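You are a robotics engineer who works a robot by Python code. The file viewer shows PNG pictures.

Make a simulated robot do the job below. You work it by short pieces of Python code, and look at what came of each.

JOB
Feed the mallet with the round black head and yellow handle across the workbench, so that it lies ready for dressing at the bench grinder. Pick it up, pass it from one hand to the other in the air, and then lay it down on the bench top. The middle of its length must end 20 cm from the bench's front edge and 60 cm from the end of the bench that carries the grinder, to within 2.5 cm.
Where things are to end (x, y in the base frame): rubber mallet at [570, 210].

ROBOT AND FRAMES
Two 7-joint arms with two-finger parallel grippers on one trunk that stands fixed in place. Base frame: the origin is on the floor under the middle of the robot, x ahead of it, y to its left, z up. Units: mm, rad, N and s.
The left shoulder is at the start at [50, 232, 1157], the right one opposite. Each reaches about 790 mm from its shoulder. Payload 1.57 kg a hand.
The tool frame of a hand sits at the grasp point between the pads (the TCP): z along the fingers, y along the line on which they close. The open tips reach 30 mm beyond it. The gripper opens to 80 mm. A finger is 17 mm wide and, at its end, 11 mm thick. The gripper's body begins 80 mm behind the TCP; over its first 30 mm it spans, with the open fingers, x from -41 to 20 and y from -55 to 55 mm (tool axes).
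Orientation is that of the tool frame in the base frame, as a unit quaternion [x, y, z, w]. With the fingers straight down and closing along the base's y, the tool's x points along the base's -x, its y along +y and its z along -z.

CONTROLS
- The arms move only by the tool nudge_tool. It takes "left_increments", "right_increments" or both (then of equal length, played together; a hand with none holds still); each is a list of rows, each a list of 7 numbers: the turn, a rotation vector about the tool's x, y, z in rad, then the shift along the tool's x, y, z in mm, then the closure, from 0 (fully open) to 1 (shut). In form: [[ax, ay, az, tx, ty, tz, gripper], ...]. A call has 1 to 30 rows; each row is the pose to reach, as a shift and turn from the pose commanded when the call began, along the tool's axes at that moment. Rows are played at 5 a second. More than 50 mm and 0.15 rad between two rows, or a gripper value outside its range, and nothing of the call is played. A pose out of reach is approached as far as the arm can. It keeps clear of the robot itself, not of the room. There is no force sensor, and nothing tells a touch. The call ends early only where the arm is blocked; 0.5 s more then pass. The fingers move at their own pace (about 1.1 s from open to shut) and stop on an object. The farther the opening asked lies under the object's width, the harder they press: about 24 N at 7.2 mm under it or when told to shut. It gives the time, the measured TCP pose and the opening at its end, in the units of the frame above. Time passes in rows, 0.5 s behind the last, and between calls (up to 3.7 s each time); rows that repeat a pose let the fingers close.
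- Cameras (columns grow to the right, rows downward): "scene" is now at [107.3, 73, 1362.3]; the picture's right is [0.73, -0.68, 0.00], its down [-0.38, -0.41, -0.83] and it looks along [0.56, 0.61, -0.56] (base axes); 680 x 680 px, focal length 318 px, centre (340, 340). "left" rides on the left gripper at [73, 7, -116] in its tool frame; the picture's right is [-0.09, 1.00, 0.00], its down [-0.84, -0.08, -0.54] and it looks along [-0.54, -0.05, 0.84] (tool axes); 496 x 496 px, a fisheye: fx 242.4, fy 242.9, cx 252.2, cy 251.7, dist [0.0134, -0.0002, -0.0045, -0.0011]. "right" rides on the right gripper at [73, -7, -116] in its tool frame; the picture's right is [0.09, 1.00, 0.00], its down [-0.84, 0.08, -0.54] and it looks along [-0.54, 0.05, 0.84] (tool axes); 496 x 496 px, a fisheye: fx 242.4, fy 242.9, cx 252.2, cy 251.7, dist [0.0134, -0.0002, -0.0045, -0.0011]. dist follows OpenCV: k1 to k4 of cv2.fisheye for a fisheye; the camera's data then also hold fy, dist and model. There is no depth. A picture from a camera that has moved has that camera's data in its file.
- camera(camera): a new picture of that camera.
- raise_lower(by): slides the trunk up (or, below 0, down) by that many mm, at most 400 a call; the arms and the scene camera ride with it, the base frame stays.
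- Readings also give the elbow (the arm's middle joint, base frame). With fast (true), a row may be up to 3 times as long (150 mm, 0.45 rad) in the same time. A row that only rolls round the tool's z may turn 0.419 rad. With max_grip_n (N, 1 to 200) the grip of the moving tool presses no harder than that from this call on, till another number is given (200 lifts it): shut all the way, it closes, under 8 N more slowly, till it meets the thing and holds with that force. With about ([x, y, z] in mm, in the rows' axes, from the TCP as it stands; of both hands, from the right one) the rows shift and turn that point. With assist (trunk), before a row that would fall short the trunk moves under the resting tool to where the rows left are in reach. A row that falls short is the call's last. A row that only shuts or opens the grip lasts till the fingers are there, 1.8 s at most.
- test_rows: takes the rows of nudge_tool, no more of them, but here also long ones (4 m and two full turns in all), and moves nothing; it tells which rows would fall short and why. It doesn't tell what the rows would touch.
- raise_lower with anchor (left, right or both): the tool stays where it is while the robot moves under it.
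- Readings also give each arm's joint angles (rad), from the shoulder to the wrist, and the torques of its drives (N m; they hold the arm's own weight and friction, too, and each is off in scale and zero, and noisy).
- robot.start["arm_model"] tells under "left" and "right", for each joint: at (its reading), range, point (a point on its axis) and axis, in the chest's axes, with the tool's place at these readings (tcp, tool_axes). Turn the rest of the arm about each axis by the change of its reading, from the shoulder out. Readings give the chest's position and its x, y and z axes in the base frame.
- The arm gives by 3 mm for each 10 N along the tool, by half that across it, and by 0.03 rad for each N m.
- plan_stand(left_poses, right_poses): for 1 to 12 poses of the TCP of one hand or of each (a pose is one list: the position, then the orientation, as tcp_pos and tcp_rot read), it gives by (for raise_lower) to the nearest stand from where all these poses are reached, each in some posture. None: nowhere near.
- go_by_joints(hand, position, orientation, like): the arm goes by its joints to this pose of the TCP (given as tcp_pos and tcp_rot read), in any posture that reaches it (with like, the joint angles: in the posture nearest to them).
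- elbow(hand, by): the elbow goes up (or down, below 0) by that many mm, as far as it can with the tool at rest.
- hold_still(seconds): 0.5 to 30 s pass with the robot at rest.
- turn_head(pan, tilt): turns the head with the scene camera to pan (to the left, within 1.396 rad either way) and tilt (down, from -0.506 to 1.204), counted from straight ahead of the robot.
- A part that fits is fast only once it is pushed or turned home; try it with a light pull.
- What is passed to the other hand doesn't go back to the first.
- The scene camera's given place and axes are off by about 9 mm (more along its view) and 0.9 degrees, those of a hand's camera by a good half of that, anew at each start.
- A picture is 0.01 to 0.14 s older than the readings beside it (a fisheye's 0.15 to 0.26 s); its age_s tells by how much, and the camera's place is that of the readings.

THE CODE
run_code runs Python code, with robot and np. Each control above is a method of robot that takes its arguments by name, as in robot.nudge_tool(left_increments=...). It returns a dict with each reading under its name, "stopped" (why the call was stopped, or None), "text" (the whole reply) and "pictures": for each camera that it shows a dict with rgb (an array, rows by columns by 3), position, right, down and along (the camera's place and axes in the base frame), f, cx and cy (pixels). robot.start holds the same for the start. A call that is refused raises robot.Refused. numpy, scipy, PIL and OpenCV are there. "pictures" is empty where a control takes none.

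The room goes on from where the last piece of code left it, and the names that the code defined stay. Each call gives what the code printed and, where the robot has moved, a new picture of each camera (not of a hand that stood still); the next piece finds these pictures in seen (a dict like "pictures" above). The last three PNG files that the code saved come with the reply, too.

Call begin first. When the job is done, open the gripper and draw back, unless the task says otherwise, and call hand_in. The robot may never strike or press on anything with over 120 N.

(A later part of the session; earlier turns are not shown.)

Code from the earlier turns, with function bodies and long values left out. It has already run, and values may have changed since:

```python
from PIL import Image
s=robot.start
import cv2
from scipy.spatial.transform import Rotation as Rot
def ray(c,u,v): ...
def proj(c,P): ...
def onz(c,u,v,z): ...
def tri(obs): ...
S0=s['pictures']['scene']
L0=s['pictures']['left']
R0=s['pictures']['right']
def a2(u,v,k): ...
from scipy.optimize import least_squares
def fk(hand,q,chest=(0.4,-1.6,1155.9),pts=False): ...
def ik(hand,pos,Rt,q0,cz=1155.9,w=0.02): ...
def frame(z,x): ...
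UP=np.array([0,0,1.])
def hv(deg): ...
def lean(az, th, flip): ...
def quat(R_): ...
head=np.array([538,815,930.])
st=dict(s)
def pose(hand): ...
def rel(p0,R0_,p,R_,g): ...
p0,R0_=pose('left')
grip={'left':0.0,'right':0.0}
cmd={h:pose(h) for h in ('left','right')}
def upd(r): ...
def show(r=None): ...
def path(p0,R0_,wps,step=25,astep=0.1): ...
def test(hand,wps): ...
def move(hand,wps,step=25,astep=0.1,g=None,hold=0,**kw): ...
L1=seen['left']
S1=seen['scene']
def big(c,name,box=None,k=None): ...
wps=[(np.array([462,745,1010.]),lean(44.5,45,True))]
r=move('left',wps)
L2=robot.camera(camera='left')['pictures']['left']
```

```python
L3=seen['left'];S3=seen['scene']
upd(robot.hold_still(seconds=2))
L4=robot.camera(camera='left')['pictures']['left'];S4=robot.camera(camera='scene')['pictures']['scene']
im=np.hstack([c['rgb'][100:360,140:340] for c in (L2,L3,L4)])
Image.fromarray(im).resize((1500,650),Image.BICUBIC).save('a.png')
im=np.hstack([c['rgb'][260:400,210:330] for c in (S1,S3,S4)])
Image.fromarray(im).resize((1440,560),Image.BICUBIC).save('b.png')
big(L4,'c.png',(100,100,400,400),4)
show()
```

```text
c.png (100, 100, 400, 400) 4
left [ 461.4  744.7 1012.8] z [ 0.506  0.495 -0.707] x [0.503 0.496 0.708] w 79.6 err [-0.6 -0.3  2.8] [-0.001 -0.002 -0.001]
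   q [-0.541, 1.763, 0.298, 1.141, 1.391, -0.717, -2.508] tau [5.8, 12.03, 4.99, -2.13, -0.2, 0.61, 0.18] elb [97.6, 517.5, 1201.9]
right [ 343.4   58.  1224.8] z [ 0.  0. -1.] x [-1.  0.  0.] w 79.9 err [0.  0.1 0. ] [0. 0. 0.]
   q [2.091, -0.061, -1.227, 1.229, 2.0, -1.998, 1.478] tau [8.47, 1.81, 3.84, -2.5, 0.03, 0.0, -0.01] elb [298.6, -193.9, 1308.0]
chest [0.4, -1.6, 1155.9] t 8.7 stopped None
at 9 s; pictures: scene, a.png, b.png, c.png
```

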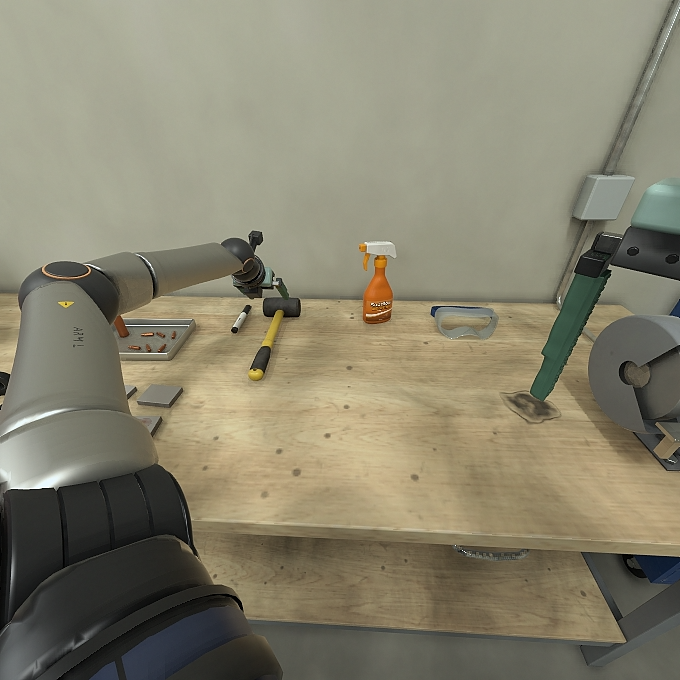

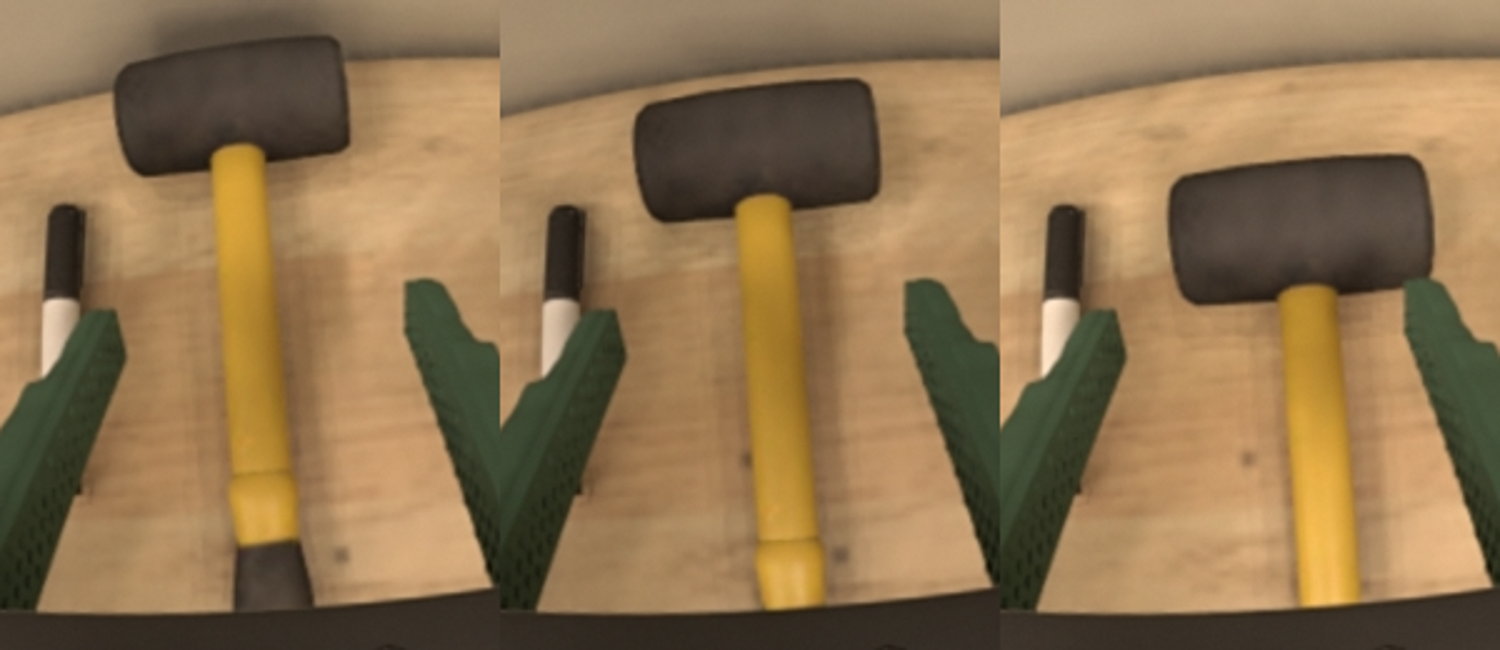

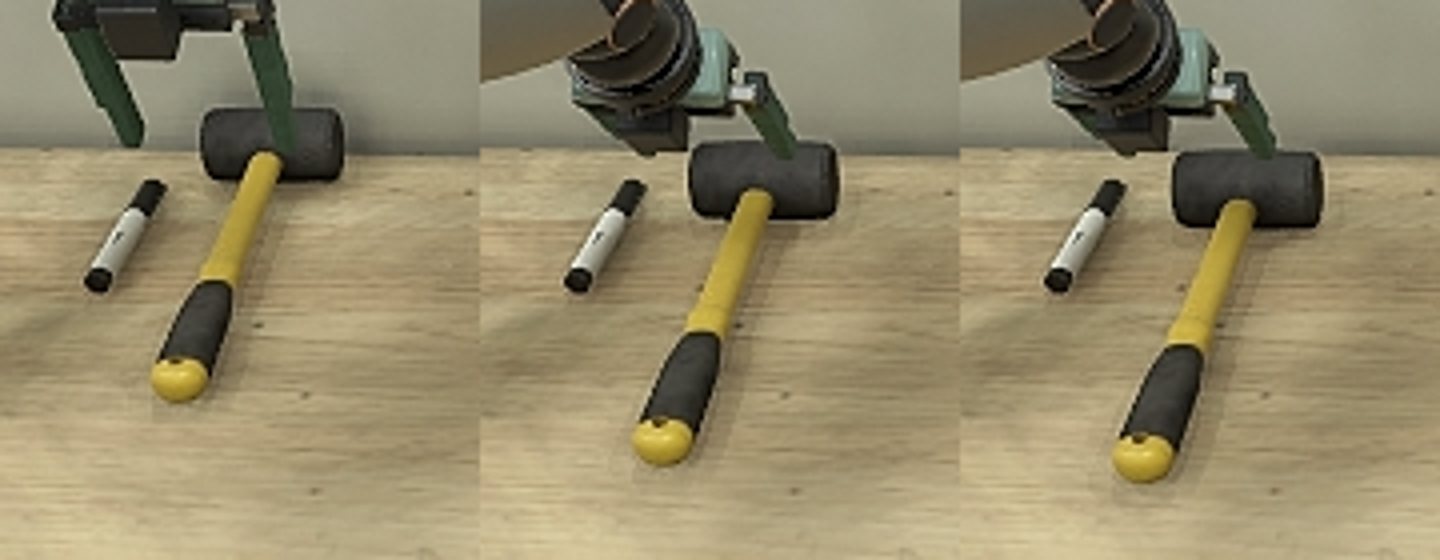

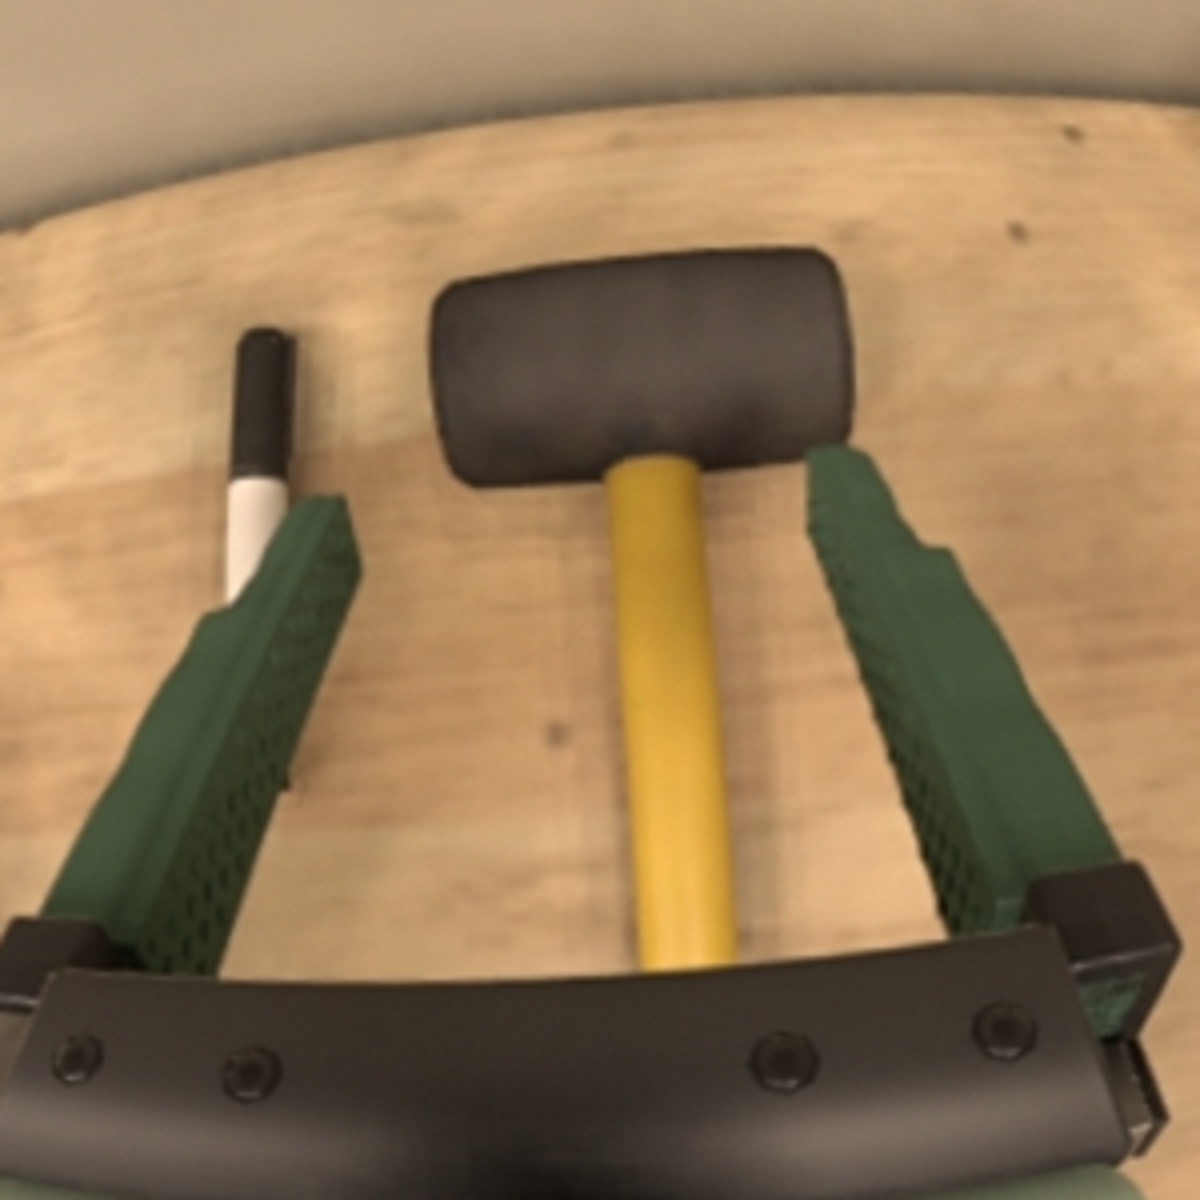

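```python
upd(robot.hold_still(seconds=2))
L5=robot.camera(camera='left')['pictures']['left']
print('diff',np.abs(L5['rgb'].astype(int)-L4['rgb'].astype(int))[150:340,190:330].mean(), (np.abs(L5['rgb'].astype(int)-L4['rgb'].astype(int)).max(2)>40).sum())
views=[]
for p,az,th in (([330,680,1040],30,25),([420,570,1040],60,25),([390,640,1040],44.5,25)):
    wps=[(np.array(p,float),lean(az,th,True))]
    t=test('left',wps);print(t)
    if 'every' not in t: continue
    move('left',wps,hold=2)
    views.append(robot.camera(camera='left')['pictures']['left'])
show()
for i,c in enumerate(views): big(c,'abc'[i]+'.png',(100,20,400,320),4)
```

```text
diff 6.757080200501253 0
every row is in reach
every row is in reach
every row is in reach
left [ 387.6  641.2 1042.5] z [ 0.304  0.301 -0.904] x [0.641 0.637 0.428] w 79.6 err [-2.4  1.2  2.5] [ 0.003 -0.005  0.005]
   q [-0.665, 1.499, 0.976, 1.518, 1.23, -1.52, -2.512] tau [3.82, 10.57, 5.21, 0.49, -0.26, 0.35, 0.26] elb [54.8, 525.9, 1149.1]
right [ 343.5   57.8 1224.8] z [ 0.  0. -1.] x [-1.     0.002  0.   ] w 79.9 err [ 0.1 -0.1  0. ] [ 0.     0.    -0.002]
   q [2.087, -0.059, -1.227, 1.234, 1.998, -1.997, 1.48] tau [8.58, 1.62, 3.84, -2.53, 0.03, -0.02, -0.03] elb [301.7, -195.9, 1307.4]
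chest [-0.9, -0.3, 1158.8] t 15.7 stopped None
a.png (100, 20, 400, 320) 4
b.png (100, 20, 400, 320) 4
c.png (100, 20, 400, 320) 4
at 16 s; pictures: scene, left, a.png, b.png, c.png
```

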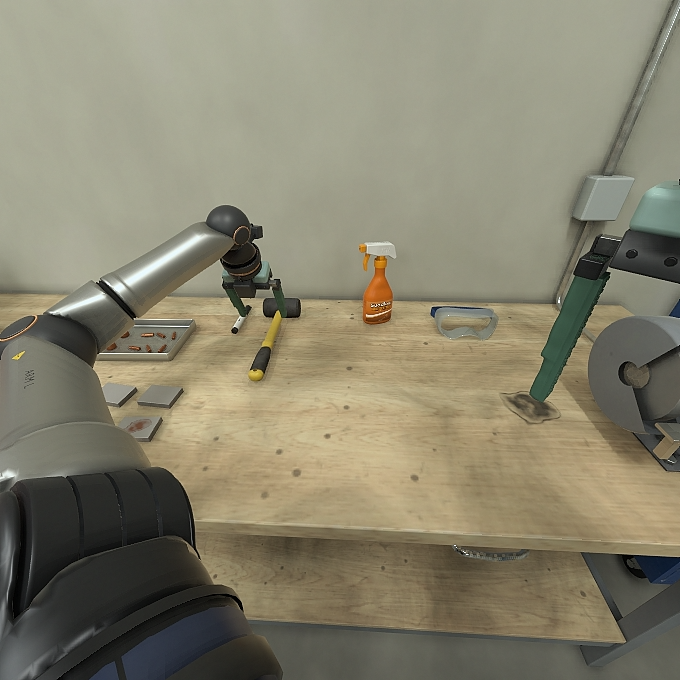

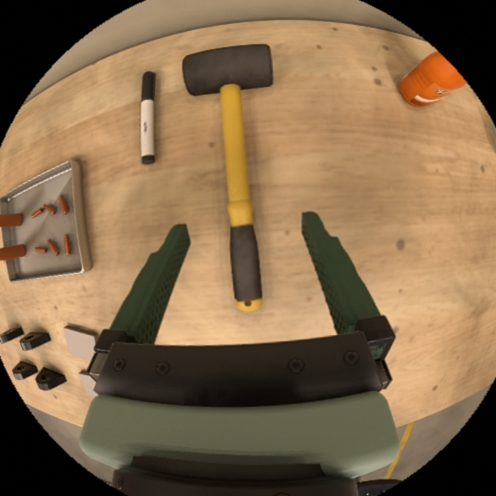

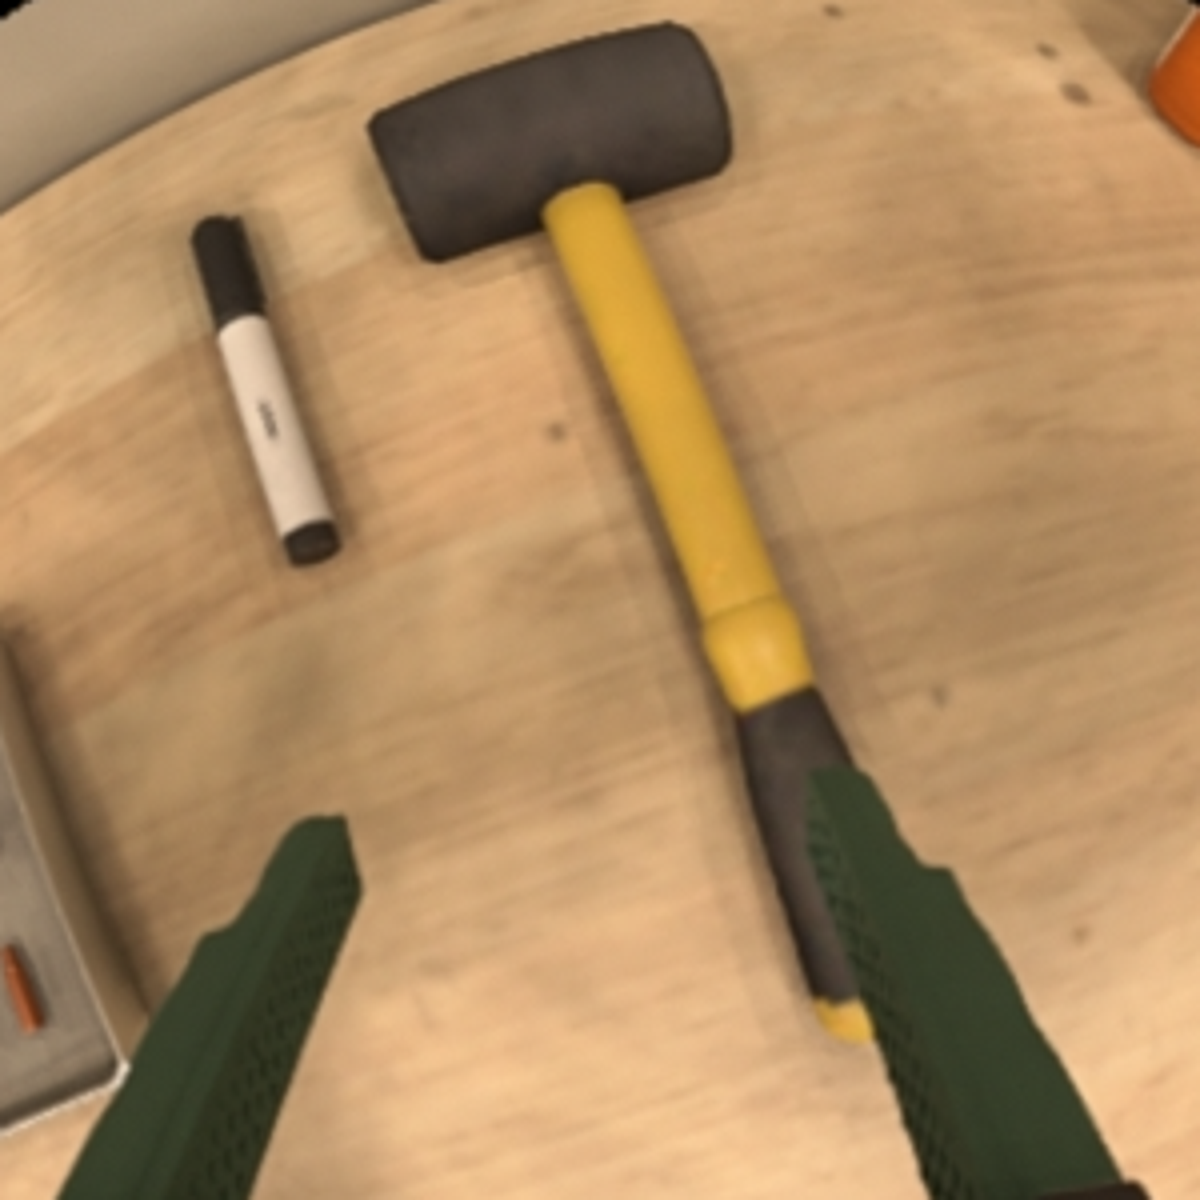

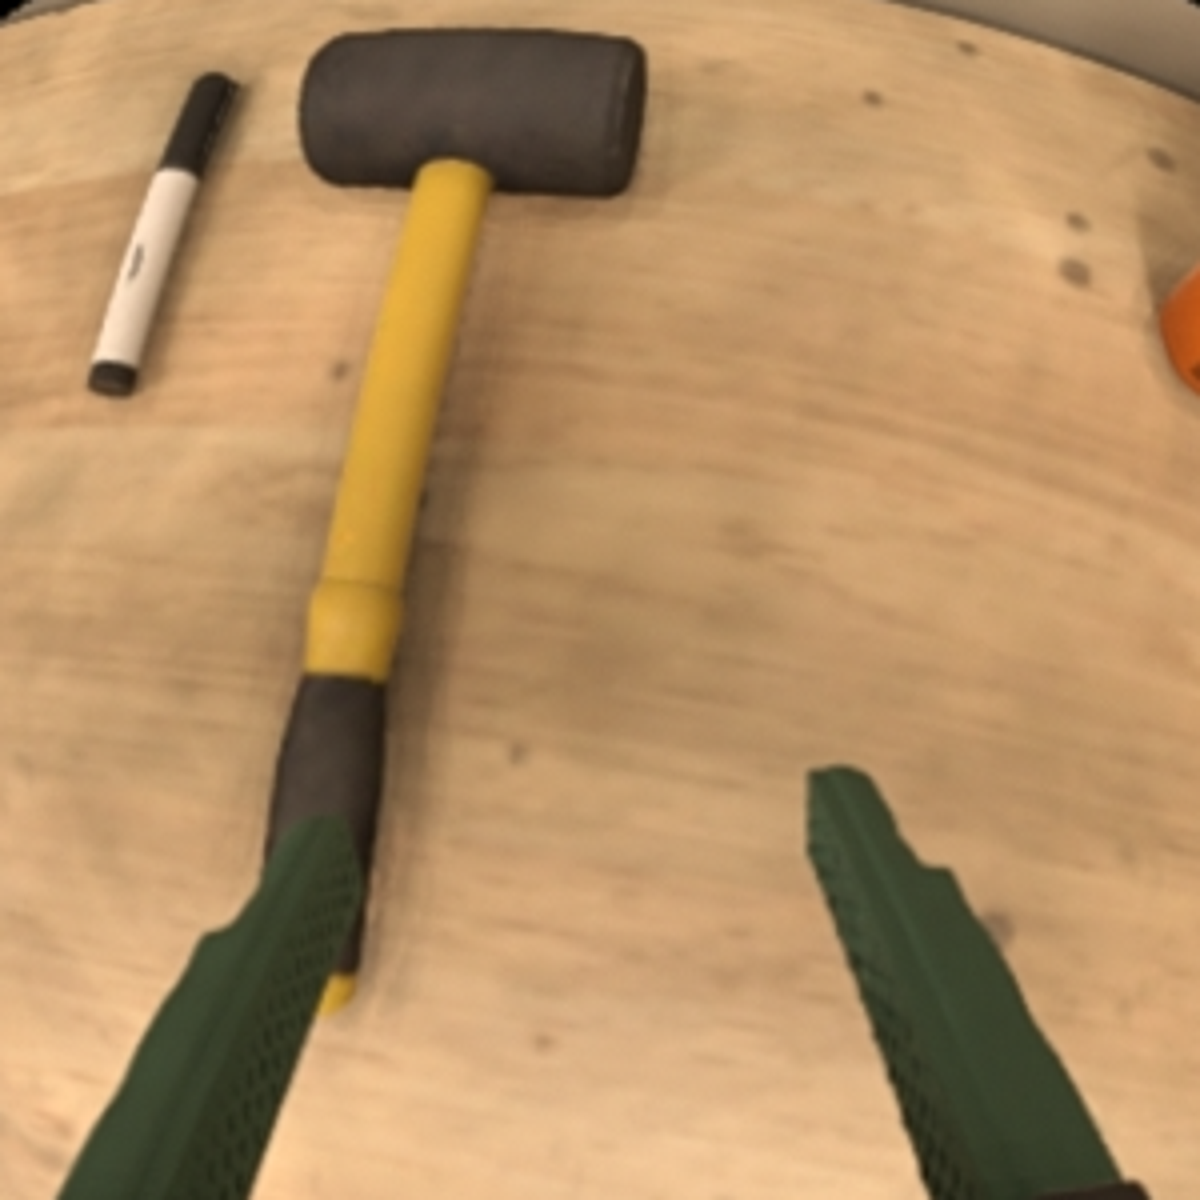

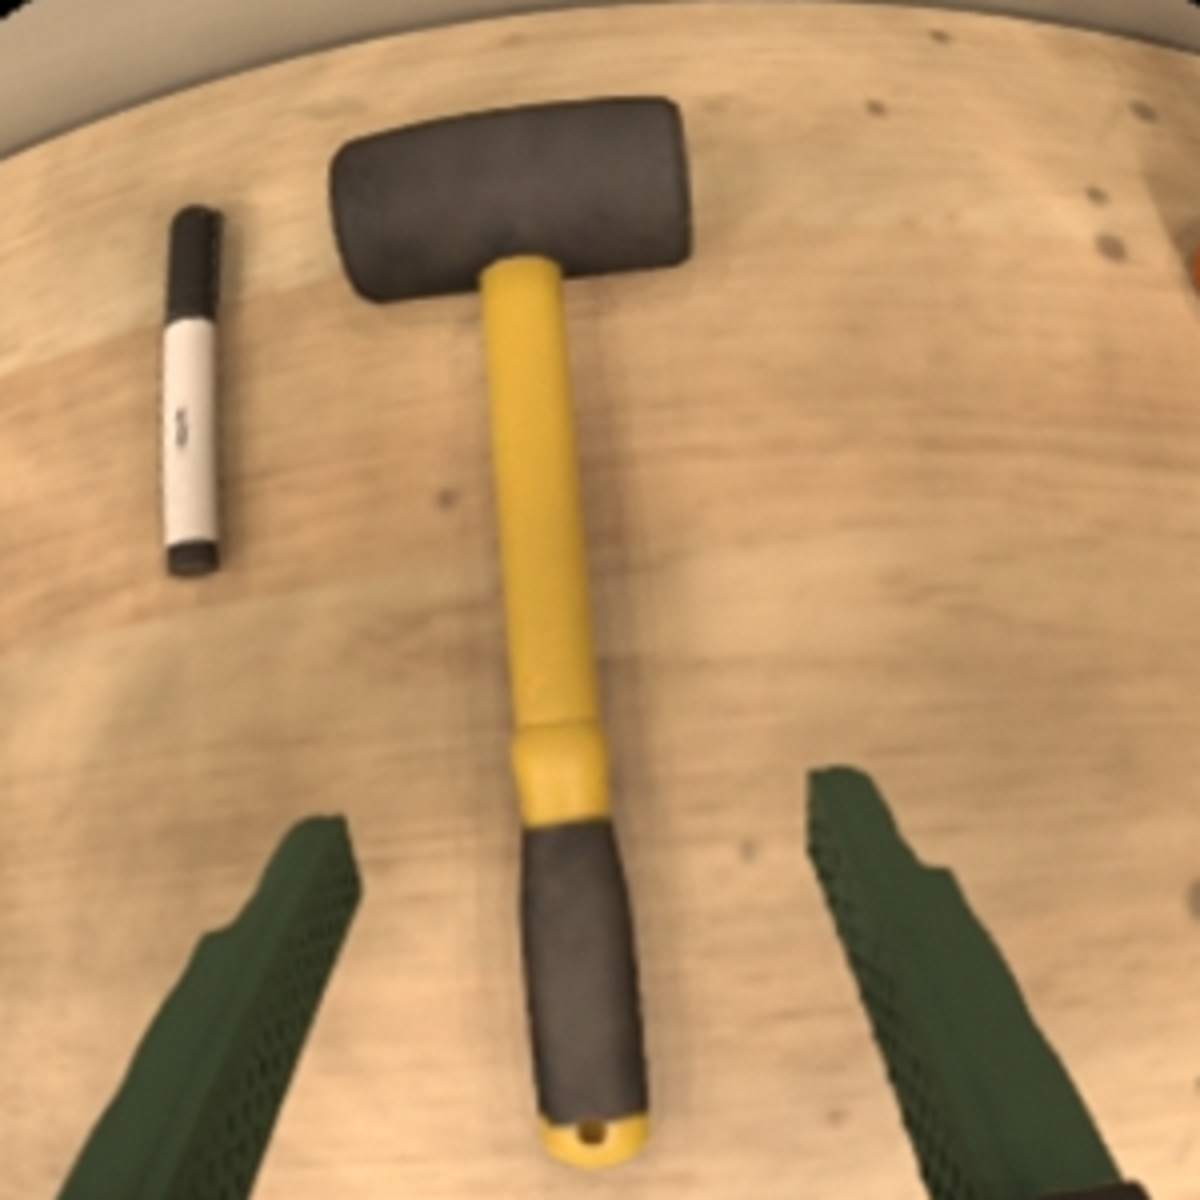

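```python
def cp(u,v,box=(100,20),k=4): return (box[0]+(u+.5)/k-.5,box[1]+(v+.5)/k-.5)
A,B,C=views
F={'knot1':[(A,*cp(556,431)),(B,*cp(339,370)),(C,*cp(446,498)),(L4,*cp(556,734,(100,100)))],
'knot2':[(A,*cp(938,694)),(B,*cp(517,751)),(C,*cp(748,851))],
'knot3':[(A,*cp(1074,93)),(B,*cp(1074,271)),(C,*cp(1110,247))],
'knot4':[(A,*cp(833,11)),(B,*cp(872,98)),(C,*cp(876,107)),(L4,*cp(1018,231,(100,100)))],
'knot5':[(A,*cp(1080,935)),(B,*cp(543,1042)),(C,*cp(836,1116))],
'headc':[(A,*cp(553,138)),(B,*cp(474,110)),(C,*cp(512,195)),(L4,*cp(642,366,(100,100)))],
'neck':[(A,*cp(584,206)),(B,*cp(452,182)),(C,*cp(522,276)),(L4,*cp(652,472,(100,100)))],
'collar':[(A,*cp(742,610)),(B,*cp(361,586)),(C,*cp(557,726))],
'grip0':[(A,*cp(777,700)),(B,*cp(345,678)),(C,*cp(567,824))]}
T={}
for k,o in F.items():
    T[k]=tri(o)[0];print(k,*tri(o))
print('butt',onz(C,*cp(596,1166),918),'far',onz(C,*cp(505,110),940))
for n,(a,b,z) in {'headL':((333,220),(688,180),932),'headD':((505,110),(520,282),932),'shaft':((490,430),(575,430),928),'shaft2':((510,680),(597,680),925),'grip':((523,950),(637,950),920)}.items():
    print(n,np.linalg.norm(onz(C,*cp(*a),z)-onz(C,*cp(*b),z)))
# finger tips in the hand camera
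p,R_=pose('left')
for y in(-40,40):
    for x in(-8.5,8.5): print(y,x,(proj(C,p+R_@[x,y,30])[0]-[100,20]+.5)*4-.5)
```

```text
knot1 [438.05  755.214 888.375] [2.5, 3.7, 1.1, 2.8]
knot2 [412.886 615.507 889.691] [3.3, 2.5, 1.1]
knot3 [666.586 652.376 887.709] [2.0, 0.8, 1.2]
knot4 [650.451 746.047 890.333] [0.9, 2.2, 1.5, 3.2]
knot5 [368.432 538.493 887.883] [2.8, 2.7, 1.0]
headc [521.505 794.642 920.568] [1.1, 3.3, 1.5, 3.6]
neck [501.441 774.518 917.691] [1.7, 4.2, 1.3, 3.9]
collar [404.644 680.009 908.588] [3.1, 2.6, 0.8]
grip0 [385.772 660.487 908.363] [3.4, 2.7, 1.0]
butt [316.632 593.009 918.   ] far [534.655 807.613 940.   ]
headL 102.0554071913744
headD 65.7710425996645
shaft 22.68637197259612
shaft2 22.665403352441487
grip 30.662335958455817
-40 -8.5 [385.765 889.277]
-40 8.5 [365.03  801.902]
40 -8.5 [845.782 850.709]
40 8.5 [847.939 759.379]
at 16 s; pictures: none, as the robot has not moved
```

```python
def corr(c,x):
    # x: shift (mm) and rotation (rad) in the camera's own axes
    M=np.stack([c['right'],c['down'],c['along']],1);U,_,Vt=np.linalg.svd(M);M=U@Vt
    d=dict(c);d['position']=np.array(c['position'])+M@x[:3];M2=M@Rot.from_rotvec(x[3:6]).as_matrix()
    d['right'],d['down'],d['along']=M2.T;return d
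def rect(c,z,x0,y0,n=900,res=1.0):
    X,Y=np.meshgrid(x0+np.arange(n)*res,y0+np.arange(n)*res)
    uv=proj(c,np.c_[X.ravel(),Y.ravel(),np.full(X.size,z)]).astype(np.float32)
    return cv2.remap(c['rgb'],uv[:,0].reshape(n,n),uv[:,1].reshape(n,n),cv2.INTER_CUBIC)
ims=[rect(c,897,100,100,800,1.0) for c in (L0,L1,A,B,S0,R0)]
Image.fromarray(np.vstack([np.hstack(ims[:3]),np.hstack(ims[3:])])).resize((1800,1200)).save('a.png')
```

```text
at 16 s; pictures: a.png
```

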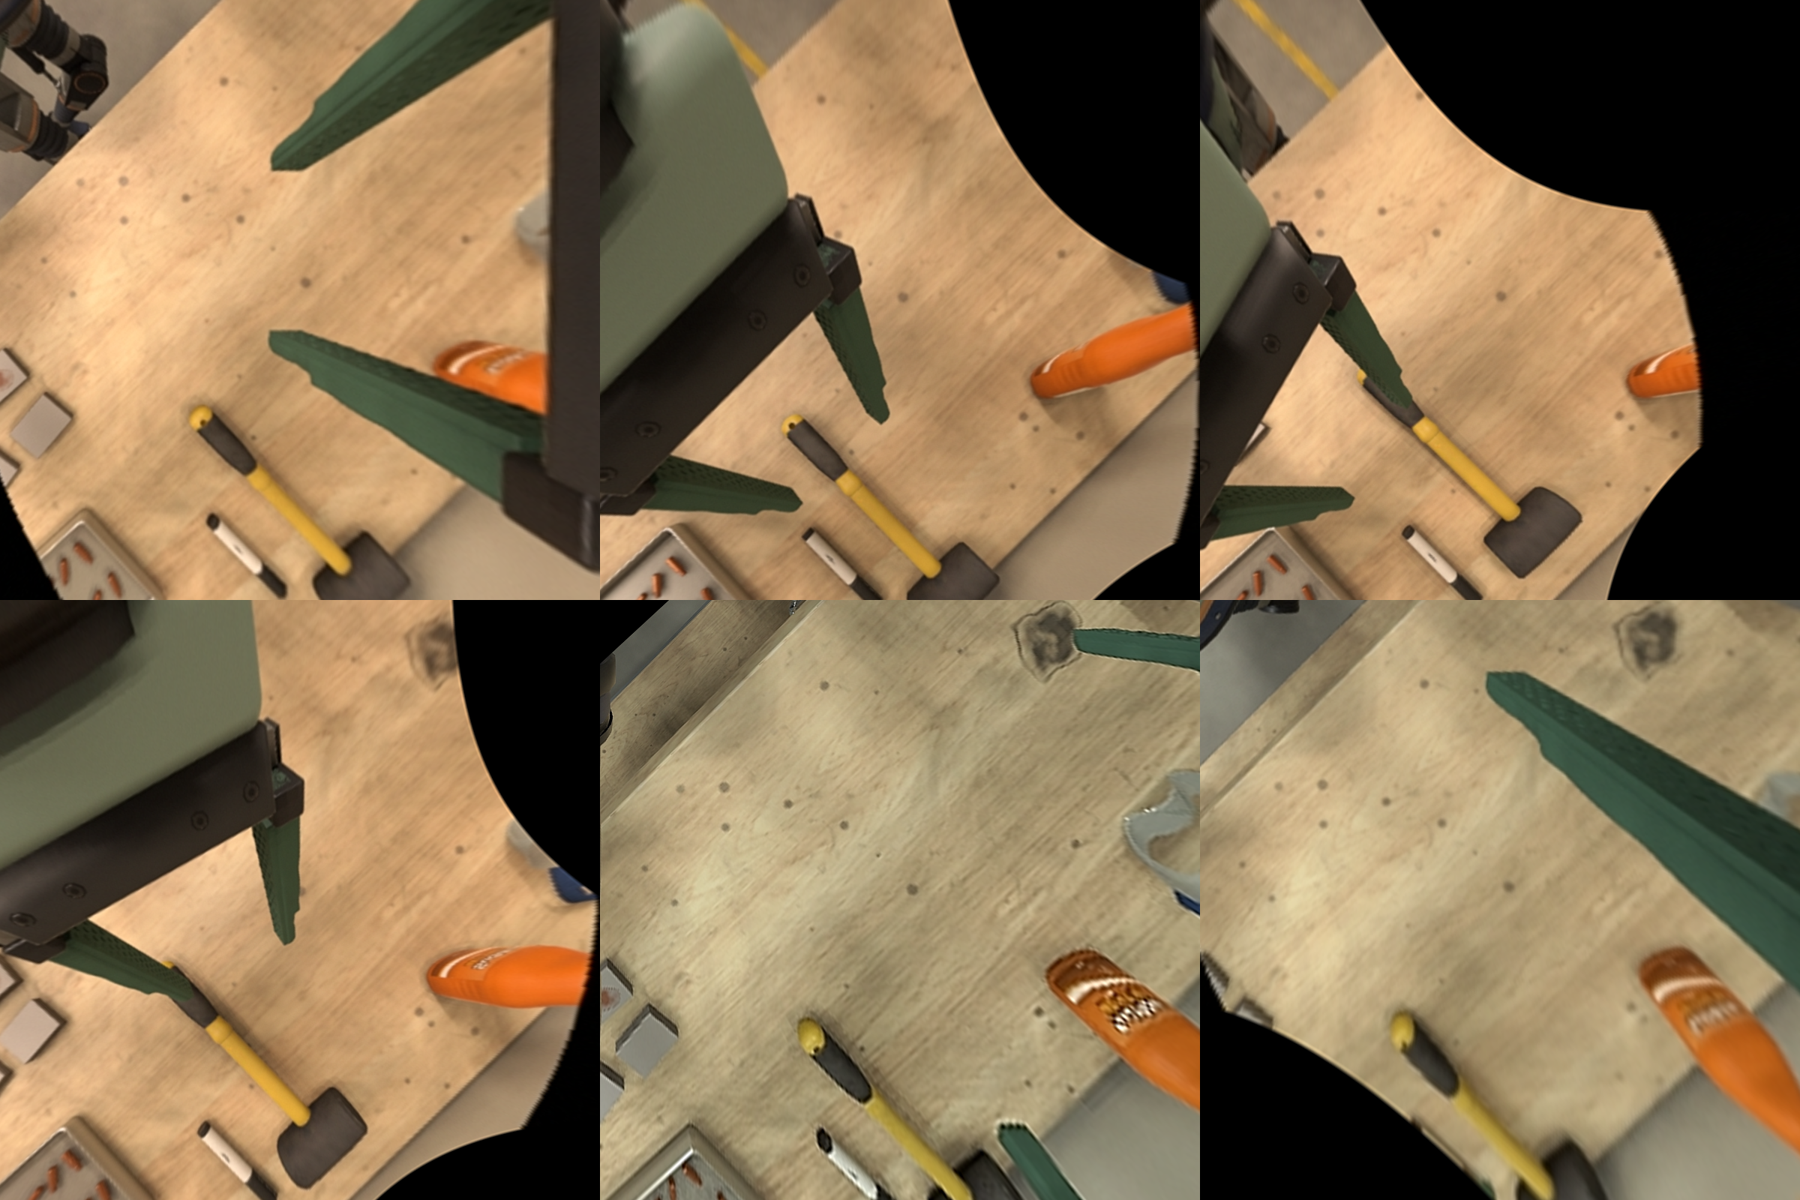

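```python
from scipy.ndimage import gaussian_filter
K0=np.array([(397,213),(265,348),(349,369),(422,397),(266,400),(510,483),(725,428),(672,650),(418,615),(198,498),(157,453),(208,347),(655,745),(438,752),(368,538)],float)
def findknots(c,K,z,rad=16,thr=0.045):
    out={}
    for i,(x,y) in enumerate(K):
        n=81;im=rect(c,z,x-40,y-40,n,1.0).astype(float)
        g=np.log(im.mean(2)+5);d=gaussian_filter(g,7)-gaussian_filter(g,2.2)
        w=d[40-rad:41+rad,40-rad:41+rad];j,k=np.unravel_index(w.argmax(),w.shape)
        if j in(0,2*rad) or k in(0,2*rad): continue
        j+=40-rad;k+=40-rad
        pt=im[max(0,j-16):j+17,max(0,k-16):k+17]
        wood=(pt[...,0]>75)&(pt[...,0]>pt[...,1]*.98)&(pt[...,2]>pt[...,0]*.42)
        if wood.mean()<.995 or d[j,k]<thr: continue
        dy=.5*(d[j-1,k]-d[j+1,k])/(d[j-1,k]-2*d[j,k]+d[j+1,k]);dx=.5*(d[j,k-1]-d[j,k+1])/(d[j,k-1]-2*d[j,k]+d[j,k+1])
        out[i]=proj(c,[x-40+k+dx,y-40+j+dy,z])[0]
    return out
OBS=[]
for cam,c in [('left',L0),('left',L1),('left',L4),('left',A),('left',B),('left',C),('scene',S0),('scene',S4),('right',R0)]:
    o=findknots(c,K0,897);OBS.append((cam,c,o));print(cam,list(o))
def tipobs(c,hand,pts):
    return pts
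Cp,CR=pose('left')
tips=[((8.5,-39.8,30),cp(345,816)),((-8.5,-39.8,30),cp(362,888)),((8.5,39.8,30),cp(809,772)),((-8.5,39.8,30),cp(809,850))]
def ba(usetips=True):
    idx={'left':0,'scene':6,'right':12}
    def f(x):
        r=[];z=x[18];K=x[19:].reshape(-1,2)
        for cam,c,o in OBS:
            if not o: continue
            cc=corr(c,x[idx[cam]:idx[cam]+6]);ii=list(o)
            r+=list(((proj(cc,np.c_[K[ii],np.full(len(ii),z)])-np.array([o[i] for i in ii]))/0.5).ravel())
        if usetips:
            cc=corr(C,x[:6])
            for P,uv in tips: r+=list((proj(cc,Cp+CR@np.array(P))[0]-uv)/2.0)
        for cam,sc in(('left',.6),('scene',1),('right',.6)):
            r+=list(x[idx[cam]:idx[cam]+3]/(6*sc))+list(x[idx[cam]+3:idx[cam]+6]/(.011*sc))
        r+=list((K-K0).ravel()/100)
        return np.array(r)
    x0=np.r_[np.zeros(18),897,K0.ravel()]
    r=least_squares(f,x0,loss='soft_l1',x_scale='jac')
    print('L',r.x[:6],'S',r.x[6:12],'R',r.x[12:18],'z',r.x[18],'med',np.median(abs(r.fun)),'max',np.sort(abs(r.fun))[-6:])
    return r.x
X0=ba(False);X=ba(True)
CAL={'left':X[:6],'scene':X[6:12],'right':X[12:18]};ZB=X[18]
for k,o in F.items():
    oo=[(corr(c,CAL['left']),u,v) for c,u,v in o];T[k]=tri(oo)[0];print(k,*tri(oo))
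Cc=corr(C,CAL['left'])
for P,uv in tips: print(proj(Cc,Cp+CR@np.array(P))[0]-uv)
```

```text
left [0, 1, 2, 3, 4, 5, 6, 8, 9, 10, 11, 14]
left [5, 6, 7, 12]
left [5, 7, 12]
left [1, 2, 3, 4, 5, 7, 8, 11, 12, 14]
left [6, 7, 8, 12, 14]
left [0, 5, 7, 12]
scene [0, 1, 2, 3, 4, 5, 6, 7, 8, 9, 10, 11, 12, 14]
scene [0, 1, 2, 3, 4, 5, 6, 7, 8, 9, 10, 11, 12, 14]
right [0, 1, 2, 3, 4, 5, 7, 8, 9, 10, 11, 12, 14]
L [ 5.871  0.487 -6.199  0.004  0.     0.011] S [-2.133 -0.291 -1.565 -0.007 -0.005 -0.002] R [ 0.848 -5.066  0.149  0.001  0.004  0.005] z 897.1138127717537 med 0.18698691148628654 max [1.835 2.145 2.659 4.708 5.522 6.231]
L [ 5.479  0.386 -6.072  0.004  0.001  0.011] S [-2.223 -0.084 -1.51  -0.007 -0.005 -0.002] R [ 0.872 -5.213  0.182  0.001  0.004  0.005] z 897.0612299881409 med 0.1961565888840937 max [1.832 2.117 2.656 4.715 5.519 6.214]
knot1 [443.543 749.761 897.451] [0.6, 0.9, 0.5, 0.8]
knot2 [417.812 611.578 897.235] [0.9, 0.5, 1.1]
knot3 [667.928 645.287 899.285] [0.1, 1.0, 1.1]
knot4 [653.901 738.439 899.766] [0.5, 0.3, 0.8, 1.0]
knot5 [372.701 535.439 894.894] [0.6, 0.6, 1.0]
headc [526.722 788.12  928.965] [0.9, 0.8, 1.1, 1.5]
neck [506.535 768.3   926.22 ] [0.7, 1.5, 0.7, 1.9]
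collar [410.261 675.819 915.704] [0.8, 0.5, 0.9]
grip0 [391.242 656.602 915.459] [1.0, 0.6, 1.1]
[-0.702 -1.049]
[0.464 1.868]
[-1.313 -1.833]
[-1.115  0.775]
at 16 s; pictures: none, as the robot has not moved
```

```python
HC=np.array([526.7,788.1,928.5]);hd=HC-np.array([391.2,656.6,914.5]);hd/=np.linalg.norm(hd)
az=np.degrees(np.arctan2(hd[1],hd[0]));print(hd,az)
def closest_s(c,u,v,P0,d):
    o,r=ray(c,u,v);t=np.linalg.lstsq(np.c_[d,-r],o-P0,rcond=None)[0];return t[0],np.linalg.norm(P0+d*t[0]-o-r*t[1])
print('butt s',closest_s(Cc,*cp(596,1166),HC,-hd))
def dist_line(c,u,v,P0,d):
    o,r=ray(c,u,v);n=np.cross(r,d);n/=np.linalg.norm(n);return (P0-o)@n
ha=np.cross(hd,UP);ha/=np.linalg.norm(ha)
print('head R',dist_line(Cc,*cp(505,110),HC,ha),dist_line(Cc,*cp(600,273),HC,ha))
for c,(a,b) in ((C,((490,430),(575,430))),(A,((612,375),(692,345))),(B,((378,340),(457,350)))):
    cc=corr(c,CAL['left']);print('shaft',dist_line(cc,*cp(*a),HC,hd),dist_line(cc,*cp(*b),HC,hd))
RG=lean(az,45,True)
G=HC-hd*87-RG[:,2]*12
print('G',G,'lowest tip z',(G+RG@[-8.5,0,30])[2])
wps=[(G+np.array([0,0,90])-hv(az)*20,RG),(G+np.array([0,0,45]),RG)]
print(test('left',wps+[(G,RG)]))
move('left',wps,g=0.3,hold=2);show()
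L6=corr(robot.camera(camera='left')['pictures']['left'],CAL['left'])
def overlay(c,name,pts,box=None,k=4):
    im=Image.fromarray(c['rgb'])
    box=box or (0,0)+im.size
    im=np.array(im.crop(box).resize(((box[2]-box[0])*k,(box[3]-box[1])*k),Image.BICUBIC))
    for uv in proj(c,np.array(pts)):
        x,y=(uv-box[:2]+.5)*k-.5;cv2.circle(im,(int(round(x)),int(round(y))),3,(255,0,0),-1)
    Image.fromarray(im).save(name)
def mpts(HC,hd,ha): return [HC-hd*t for t in range(0,290,20)]+[HC+ha*a+hd*b for a in(-52,52) for b in(-31,0,31)]
overlay(L6,'a.png',mpts(HC,hd,ha),(100,60,400,360))
```

```text
[0.716 0.695 0.074] 44.14170046996848
butt s (np.float64(292.5390892636715), np.float64(2.3076481219807934))
head R 27.280971625302957 -27.586457406904096
shaft 12.417598216561524 -10.999031920059508
shaft 10.780124591773339 -13.384886536265023
shaft 9.962431408547115 -13.461524864372317
G [458.349 721.767 930.552] lowest tip z 903.3286963279215
every row is in reach
left [458.8 722.  976.8] z [ 0.512  0.492 -0.704] x [0.506 0.49  0.71 ] w 55.8 err [0.451 0.233 1.248] [ 0.001 -0.004 -0.003]
   q [-0.85, 1.635, 0.672, 1.267, 1.147, -0.761, -2.379] tau [5.26, 8.44, 5.49, -0.79, -0.32, 0.49, 0.2] elb [83.1, 525.7, 1166.1]
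right [ 343.3   57.9 1224.9] z [ 0.  0. -1.] x [-1.     0.002  0.   ] w 79.9 err [-0.1  0.   0.1] [ 0.     0.    -0.002]
   q [2.087, -0.059, -1.227, 1.234, 1.998, -1.997, 1.48] tau [8.33, 1.63, 3.8, -2.66, 0.02, -0.02, -0.03] elb [301.4, -193.9, 1308.5]
chest [-1.1, -0.3, 1158.8] t 17.4 stopped None
at 17 s; pictures: scene, left, a.png
```

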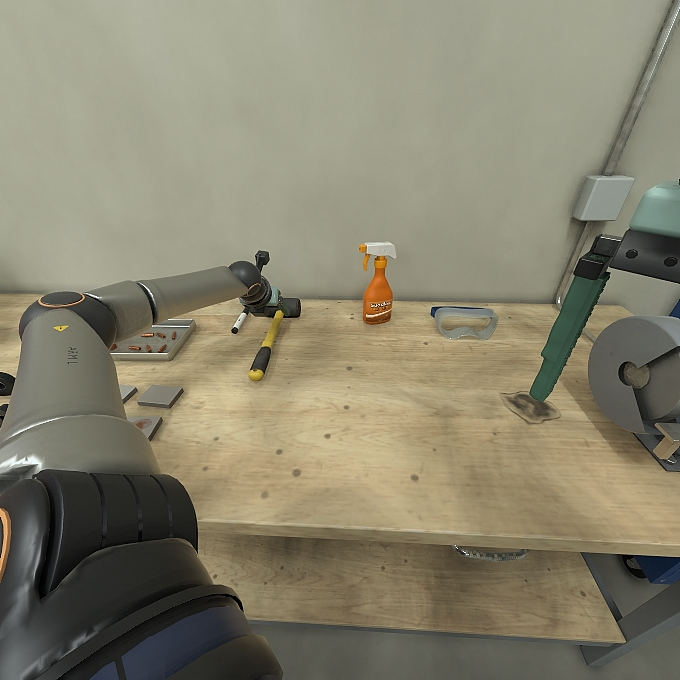

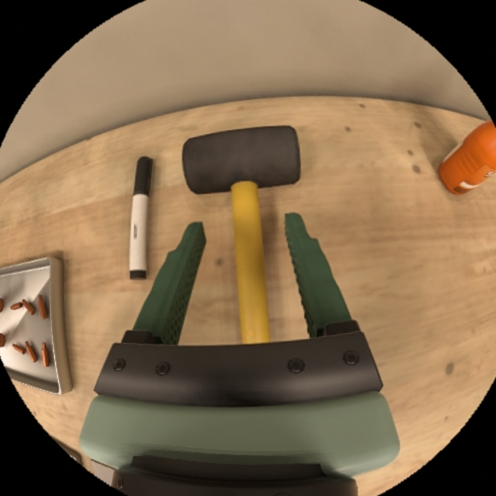

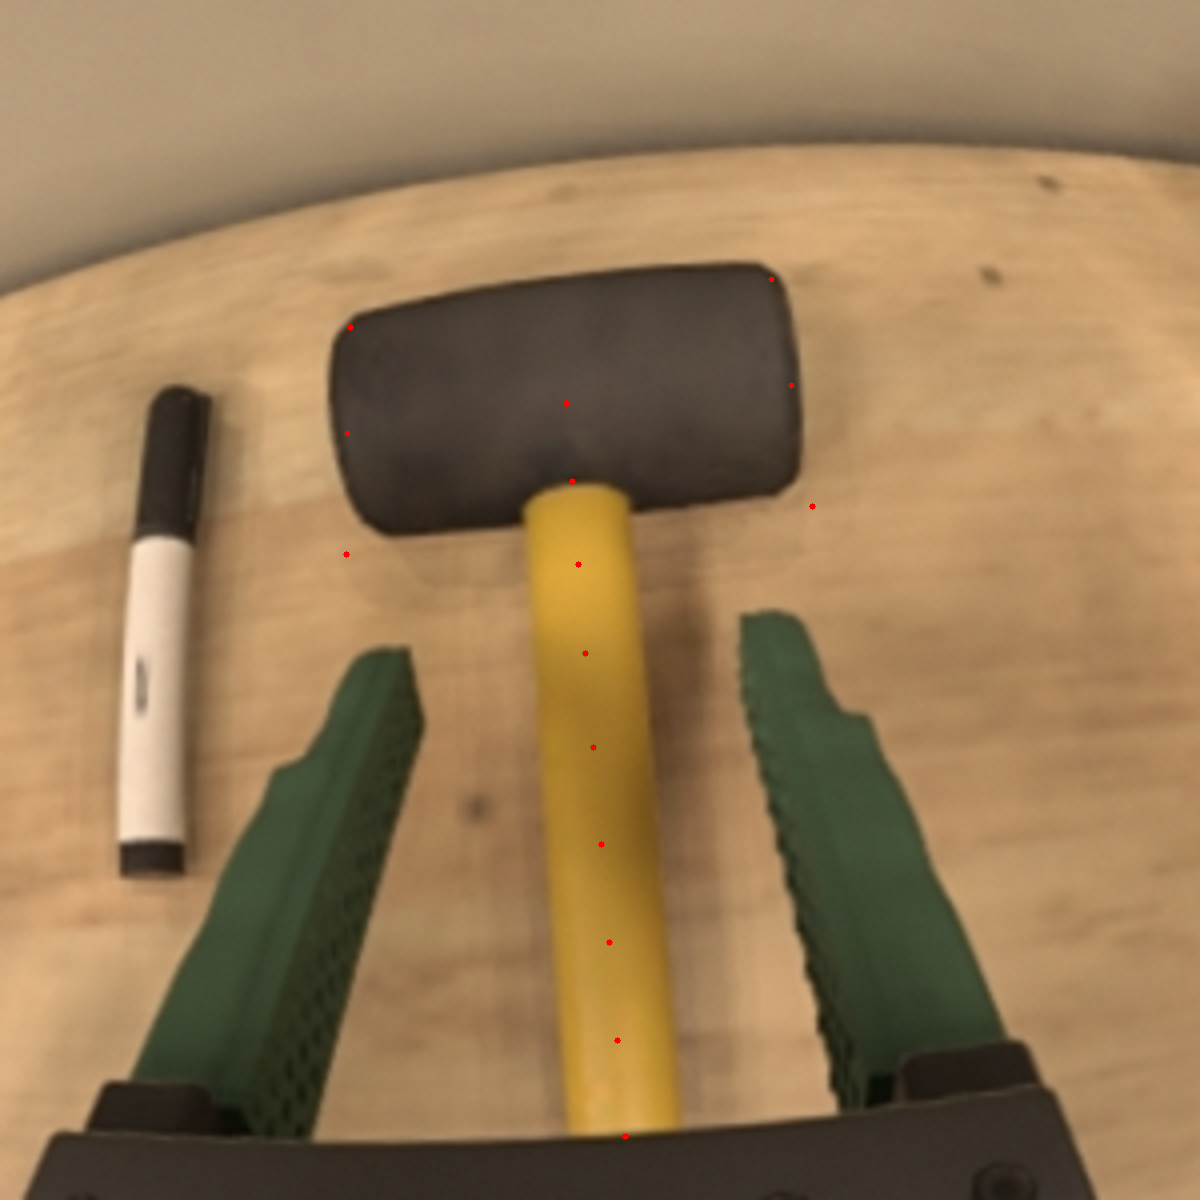

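```python
G2=G-np.array([0,0,1.5])
move('left',[(G2,RG)],step=10,hold=2);show()
L7=corr(robot.camera(camera='left')['pictures']['left'],CAL['left'])
overlay(L7,'a.png',mpts(HC,hd,ha),(100,40,400,340))
move('left',[(G2,RG)],g=1.0,hold=6);show()
L8=corr(robot.camera(camera='left')['pictures']['left'],CAL['left'])
overlay(L8,'b.png',mpts(HC,hd,ha),(100,40,400,340))
PG=pose('left')
```

```text
left [459.5 721.3 929.2] z [ 0.511  0.493 -0.704] x [0.506 0.489 0.71 ] w 55.8 err [ 1.151 -0.467  0.148] [ 0.003 -0.004 -0.002]
   q [-0.962, 1.707, 0.541, 1.225, 1.152, -0.569, -2.225] tau [6.09, 7.12, 5.11, -1.88, -0.14, 0.39, 0.14] elb [99.6, 523.1, 1178.6]
right [ 343.4   58.  1224.6] z [ 0.  0. -1.] x [-1.  0.  0.] w 79.9 err [ 0.   0.1 -0.2] [0. 0. 0.]
   q [2.08, -0.056, -1.23, 1.248, 1.997, -1.99, 1.485] tau [8.7, 1.74, 3.97, -2.89, 0.04, -0.05, -0.06] elb [306.1, -198.0, 1309.9]
chest [-0.5, -0.1, 1161.6] t 18.9 stopped None
left [459.4 721.4 929.4] z [ 0.51   0.496 -0.703] x [0.504 0.49  0.711] w 22.6 err [ 1.051 -0.367  0.348] [ 0.004 -0.004  0.001]
   q [-0.962, 1.707, 0.541, 1.227, 1.148, -0.569, -2.22] tau [5.78, 7.78, 5.12, -1.7, -0.06, 0.66, 0.07] elb [99.6, 523.1, 1178.6]
right [ 343.4   58.  1224.8] z [ 0.  0. -1.] x [-1.  0.  0.] w 79.9 err [0.  0.1 0. ] [0. 0. 0.]
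   q [2.08, -0.056, -1.23, 1.246, 1.997, -1.99, 1.485] tau [8.44, 1.76, 3.82, -2.46, 0.03, 0.0, -0.02] elb [302.4, -196.4, 1308.9]
chest [-0.6, 0.0, 1161.6] t 21.1 stopped None
at 21 s; pictures: scene, left, a.png, b.png
```

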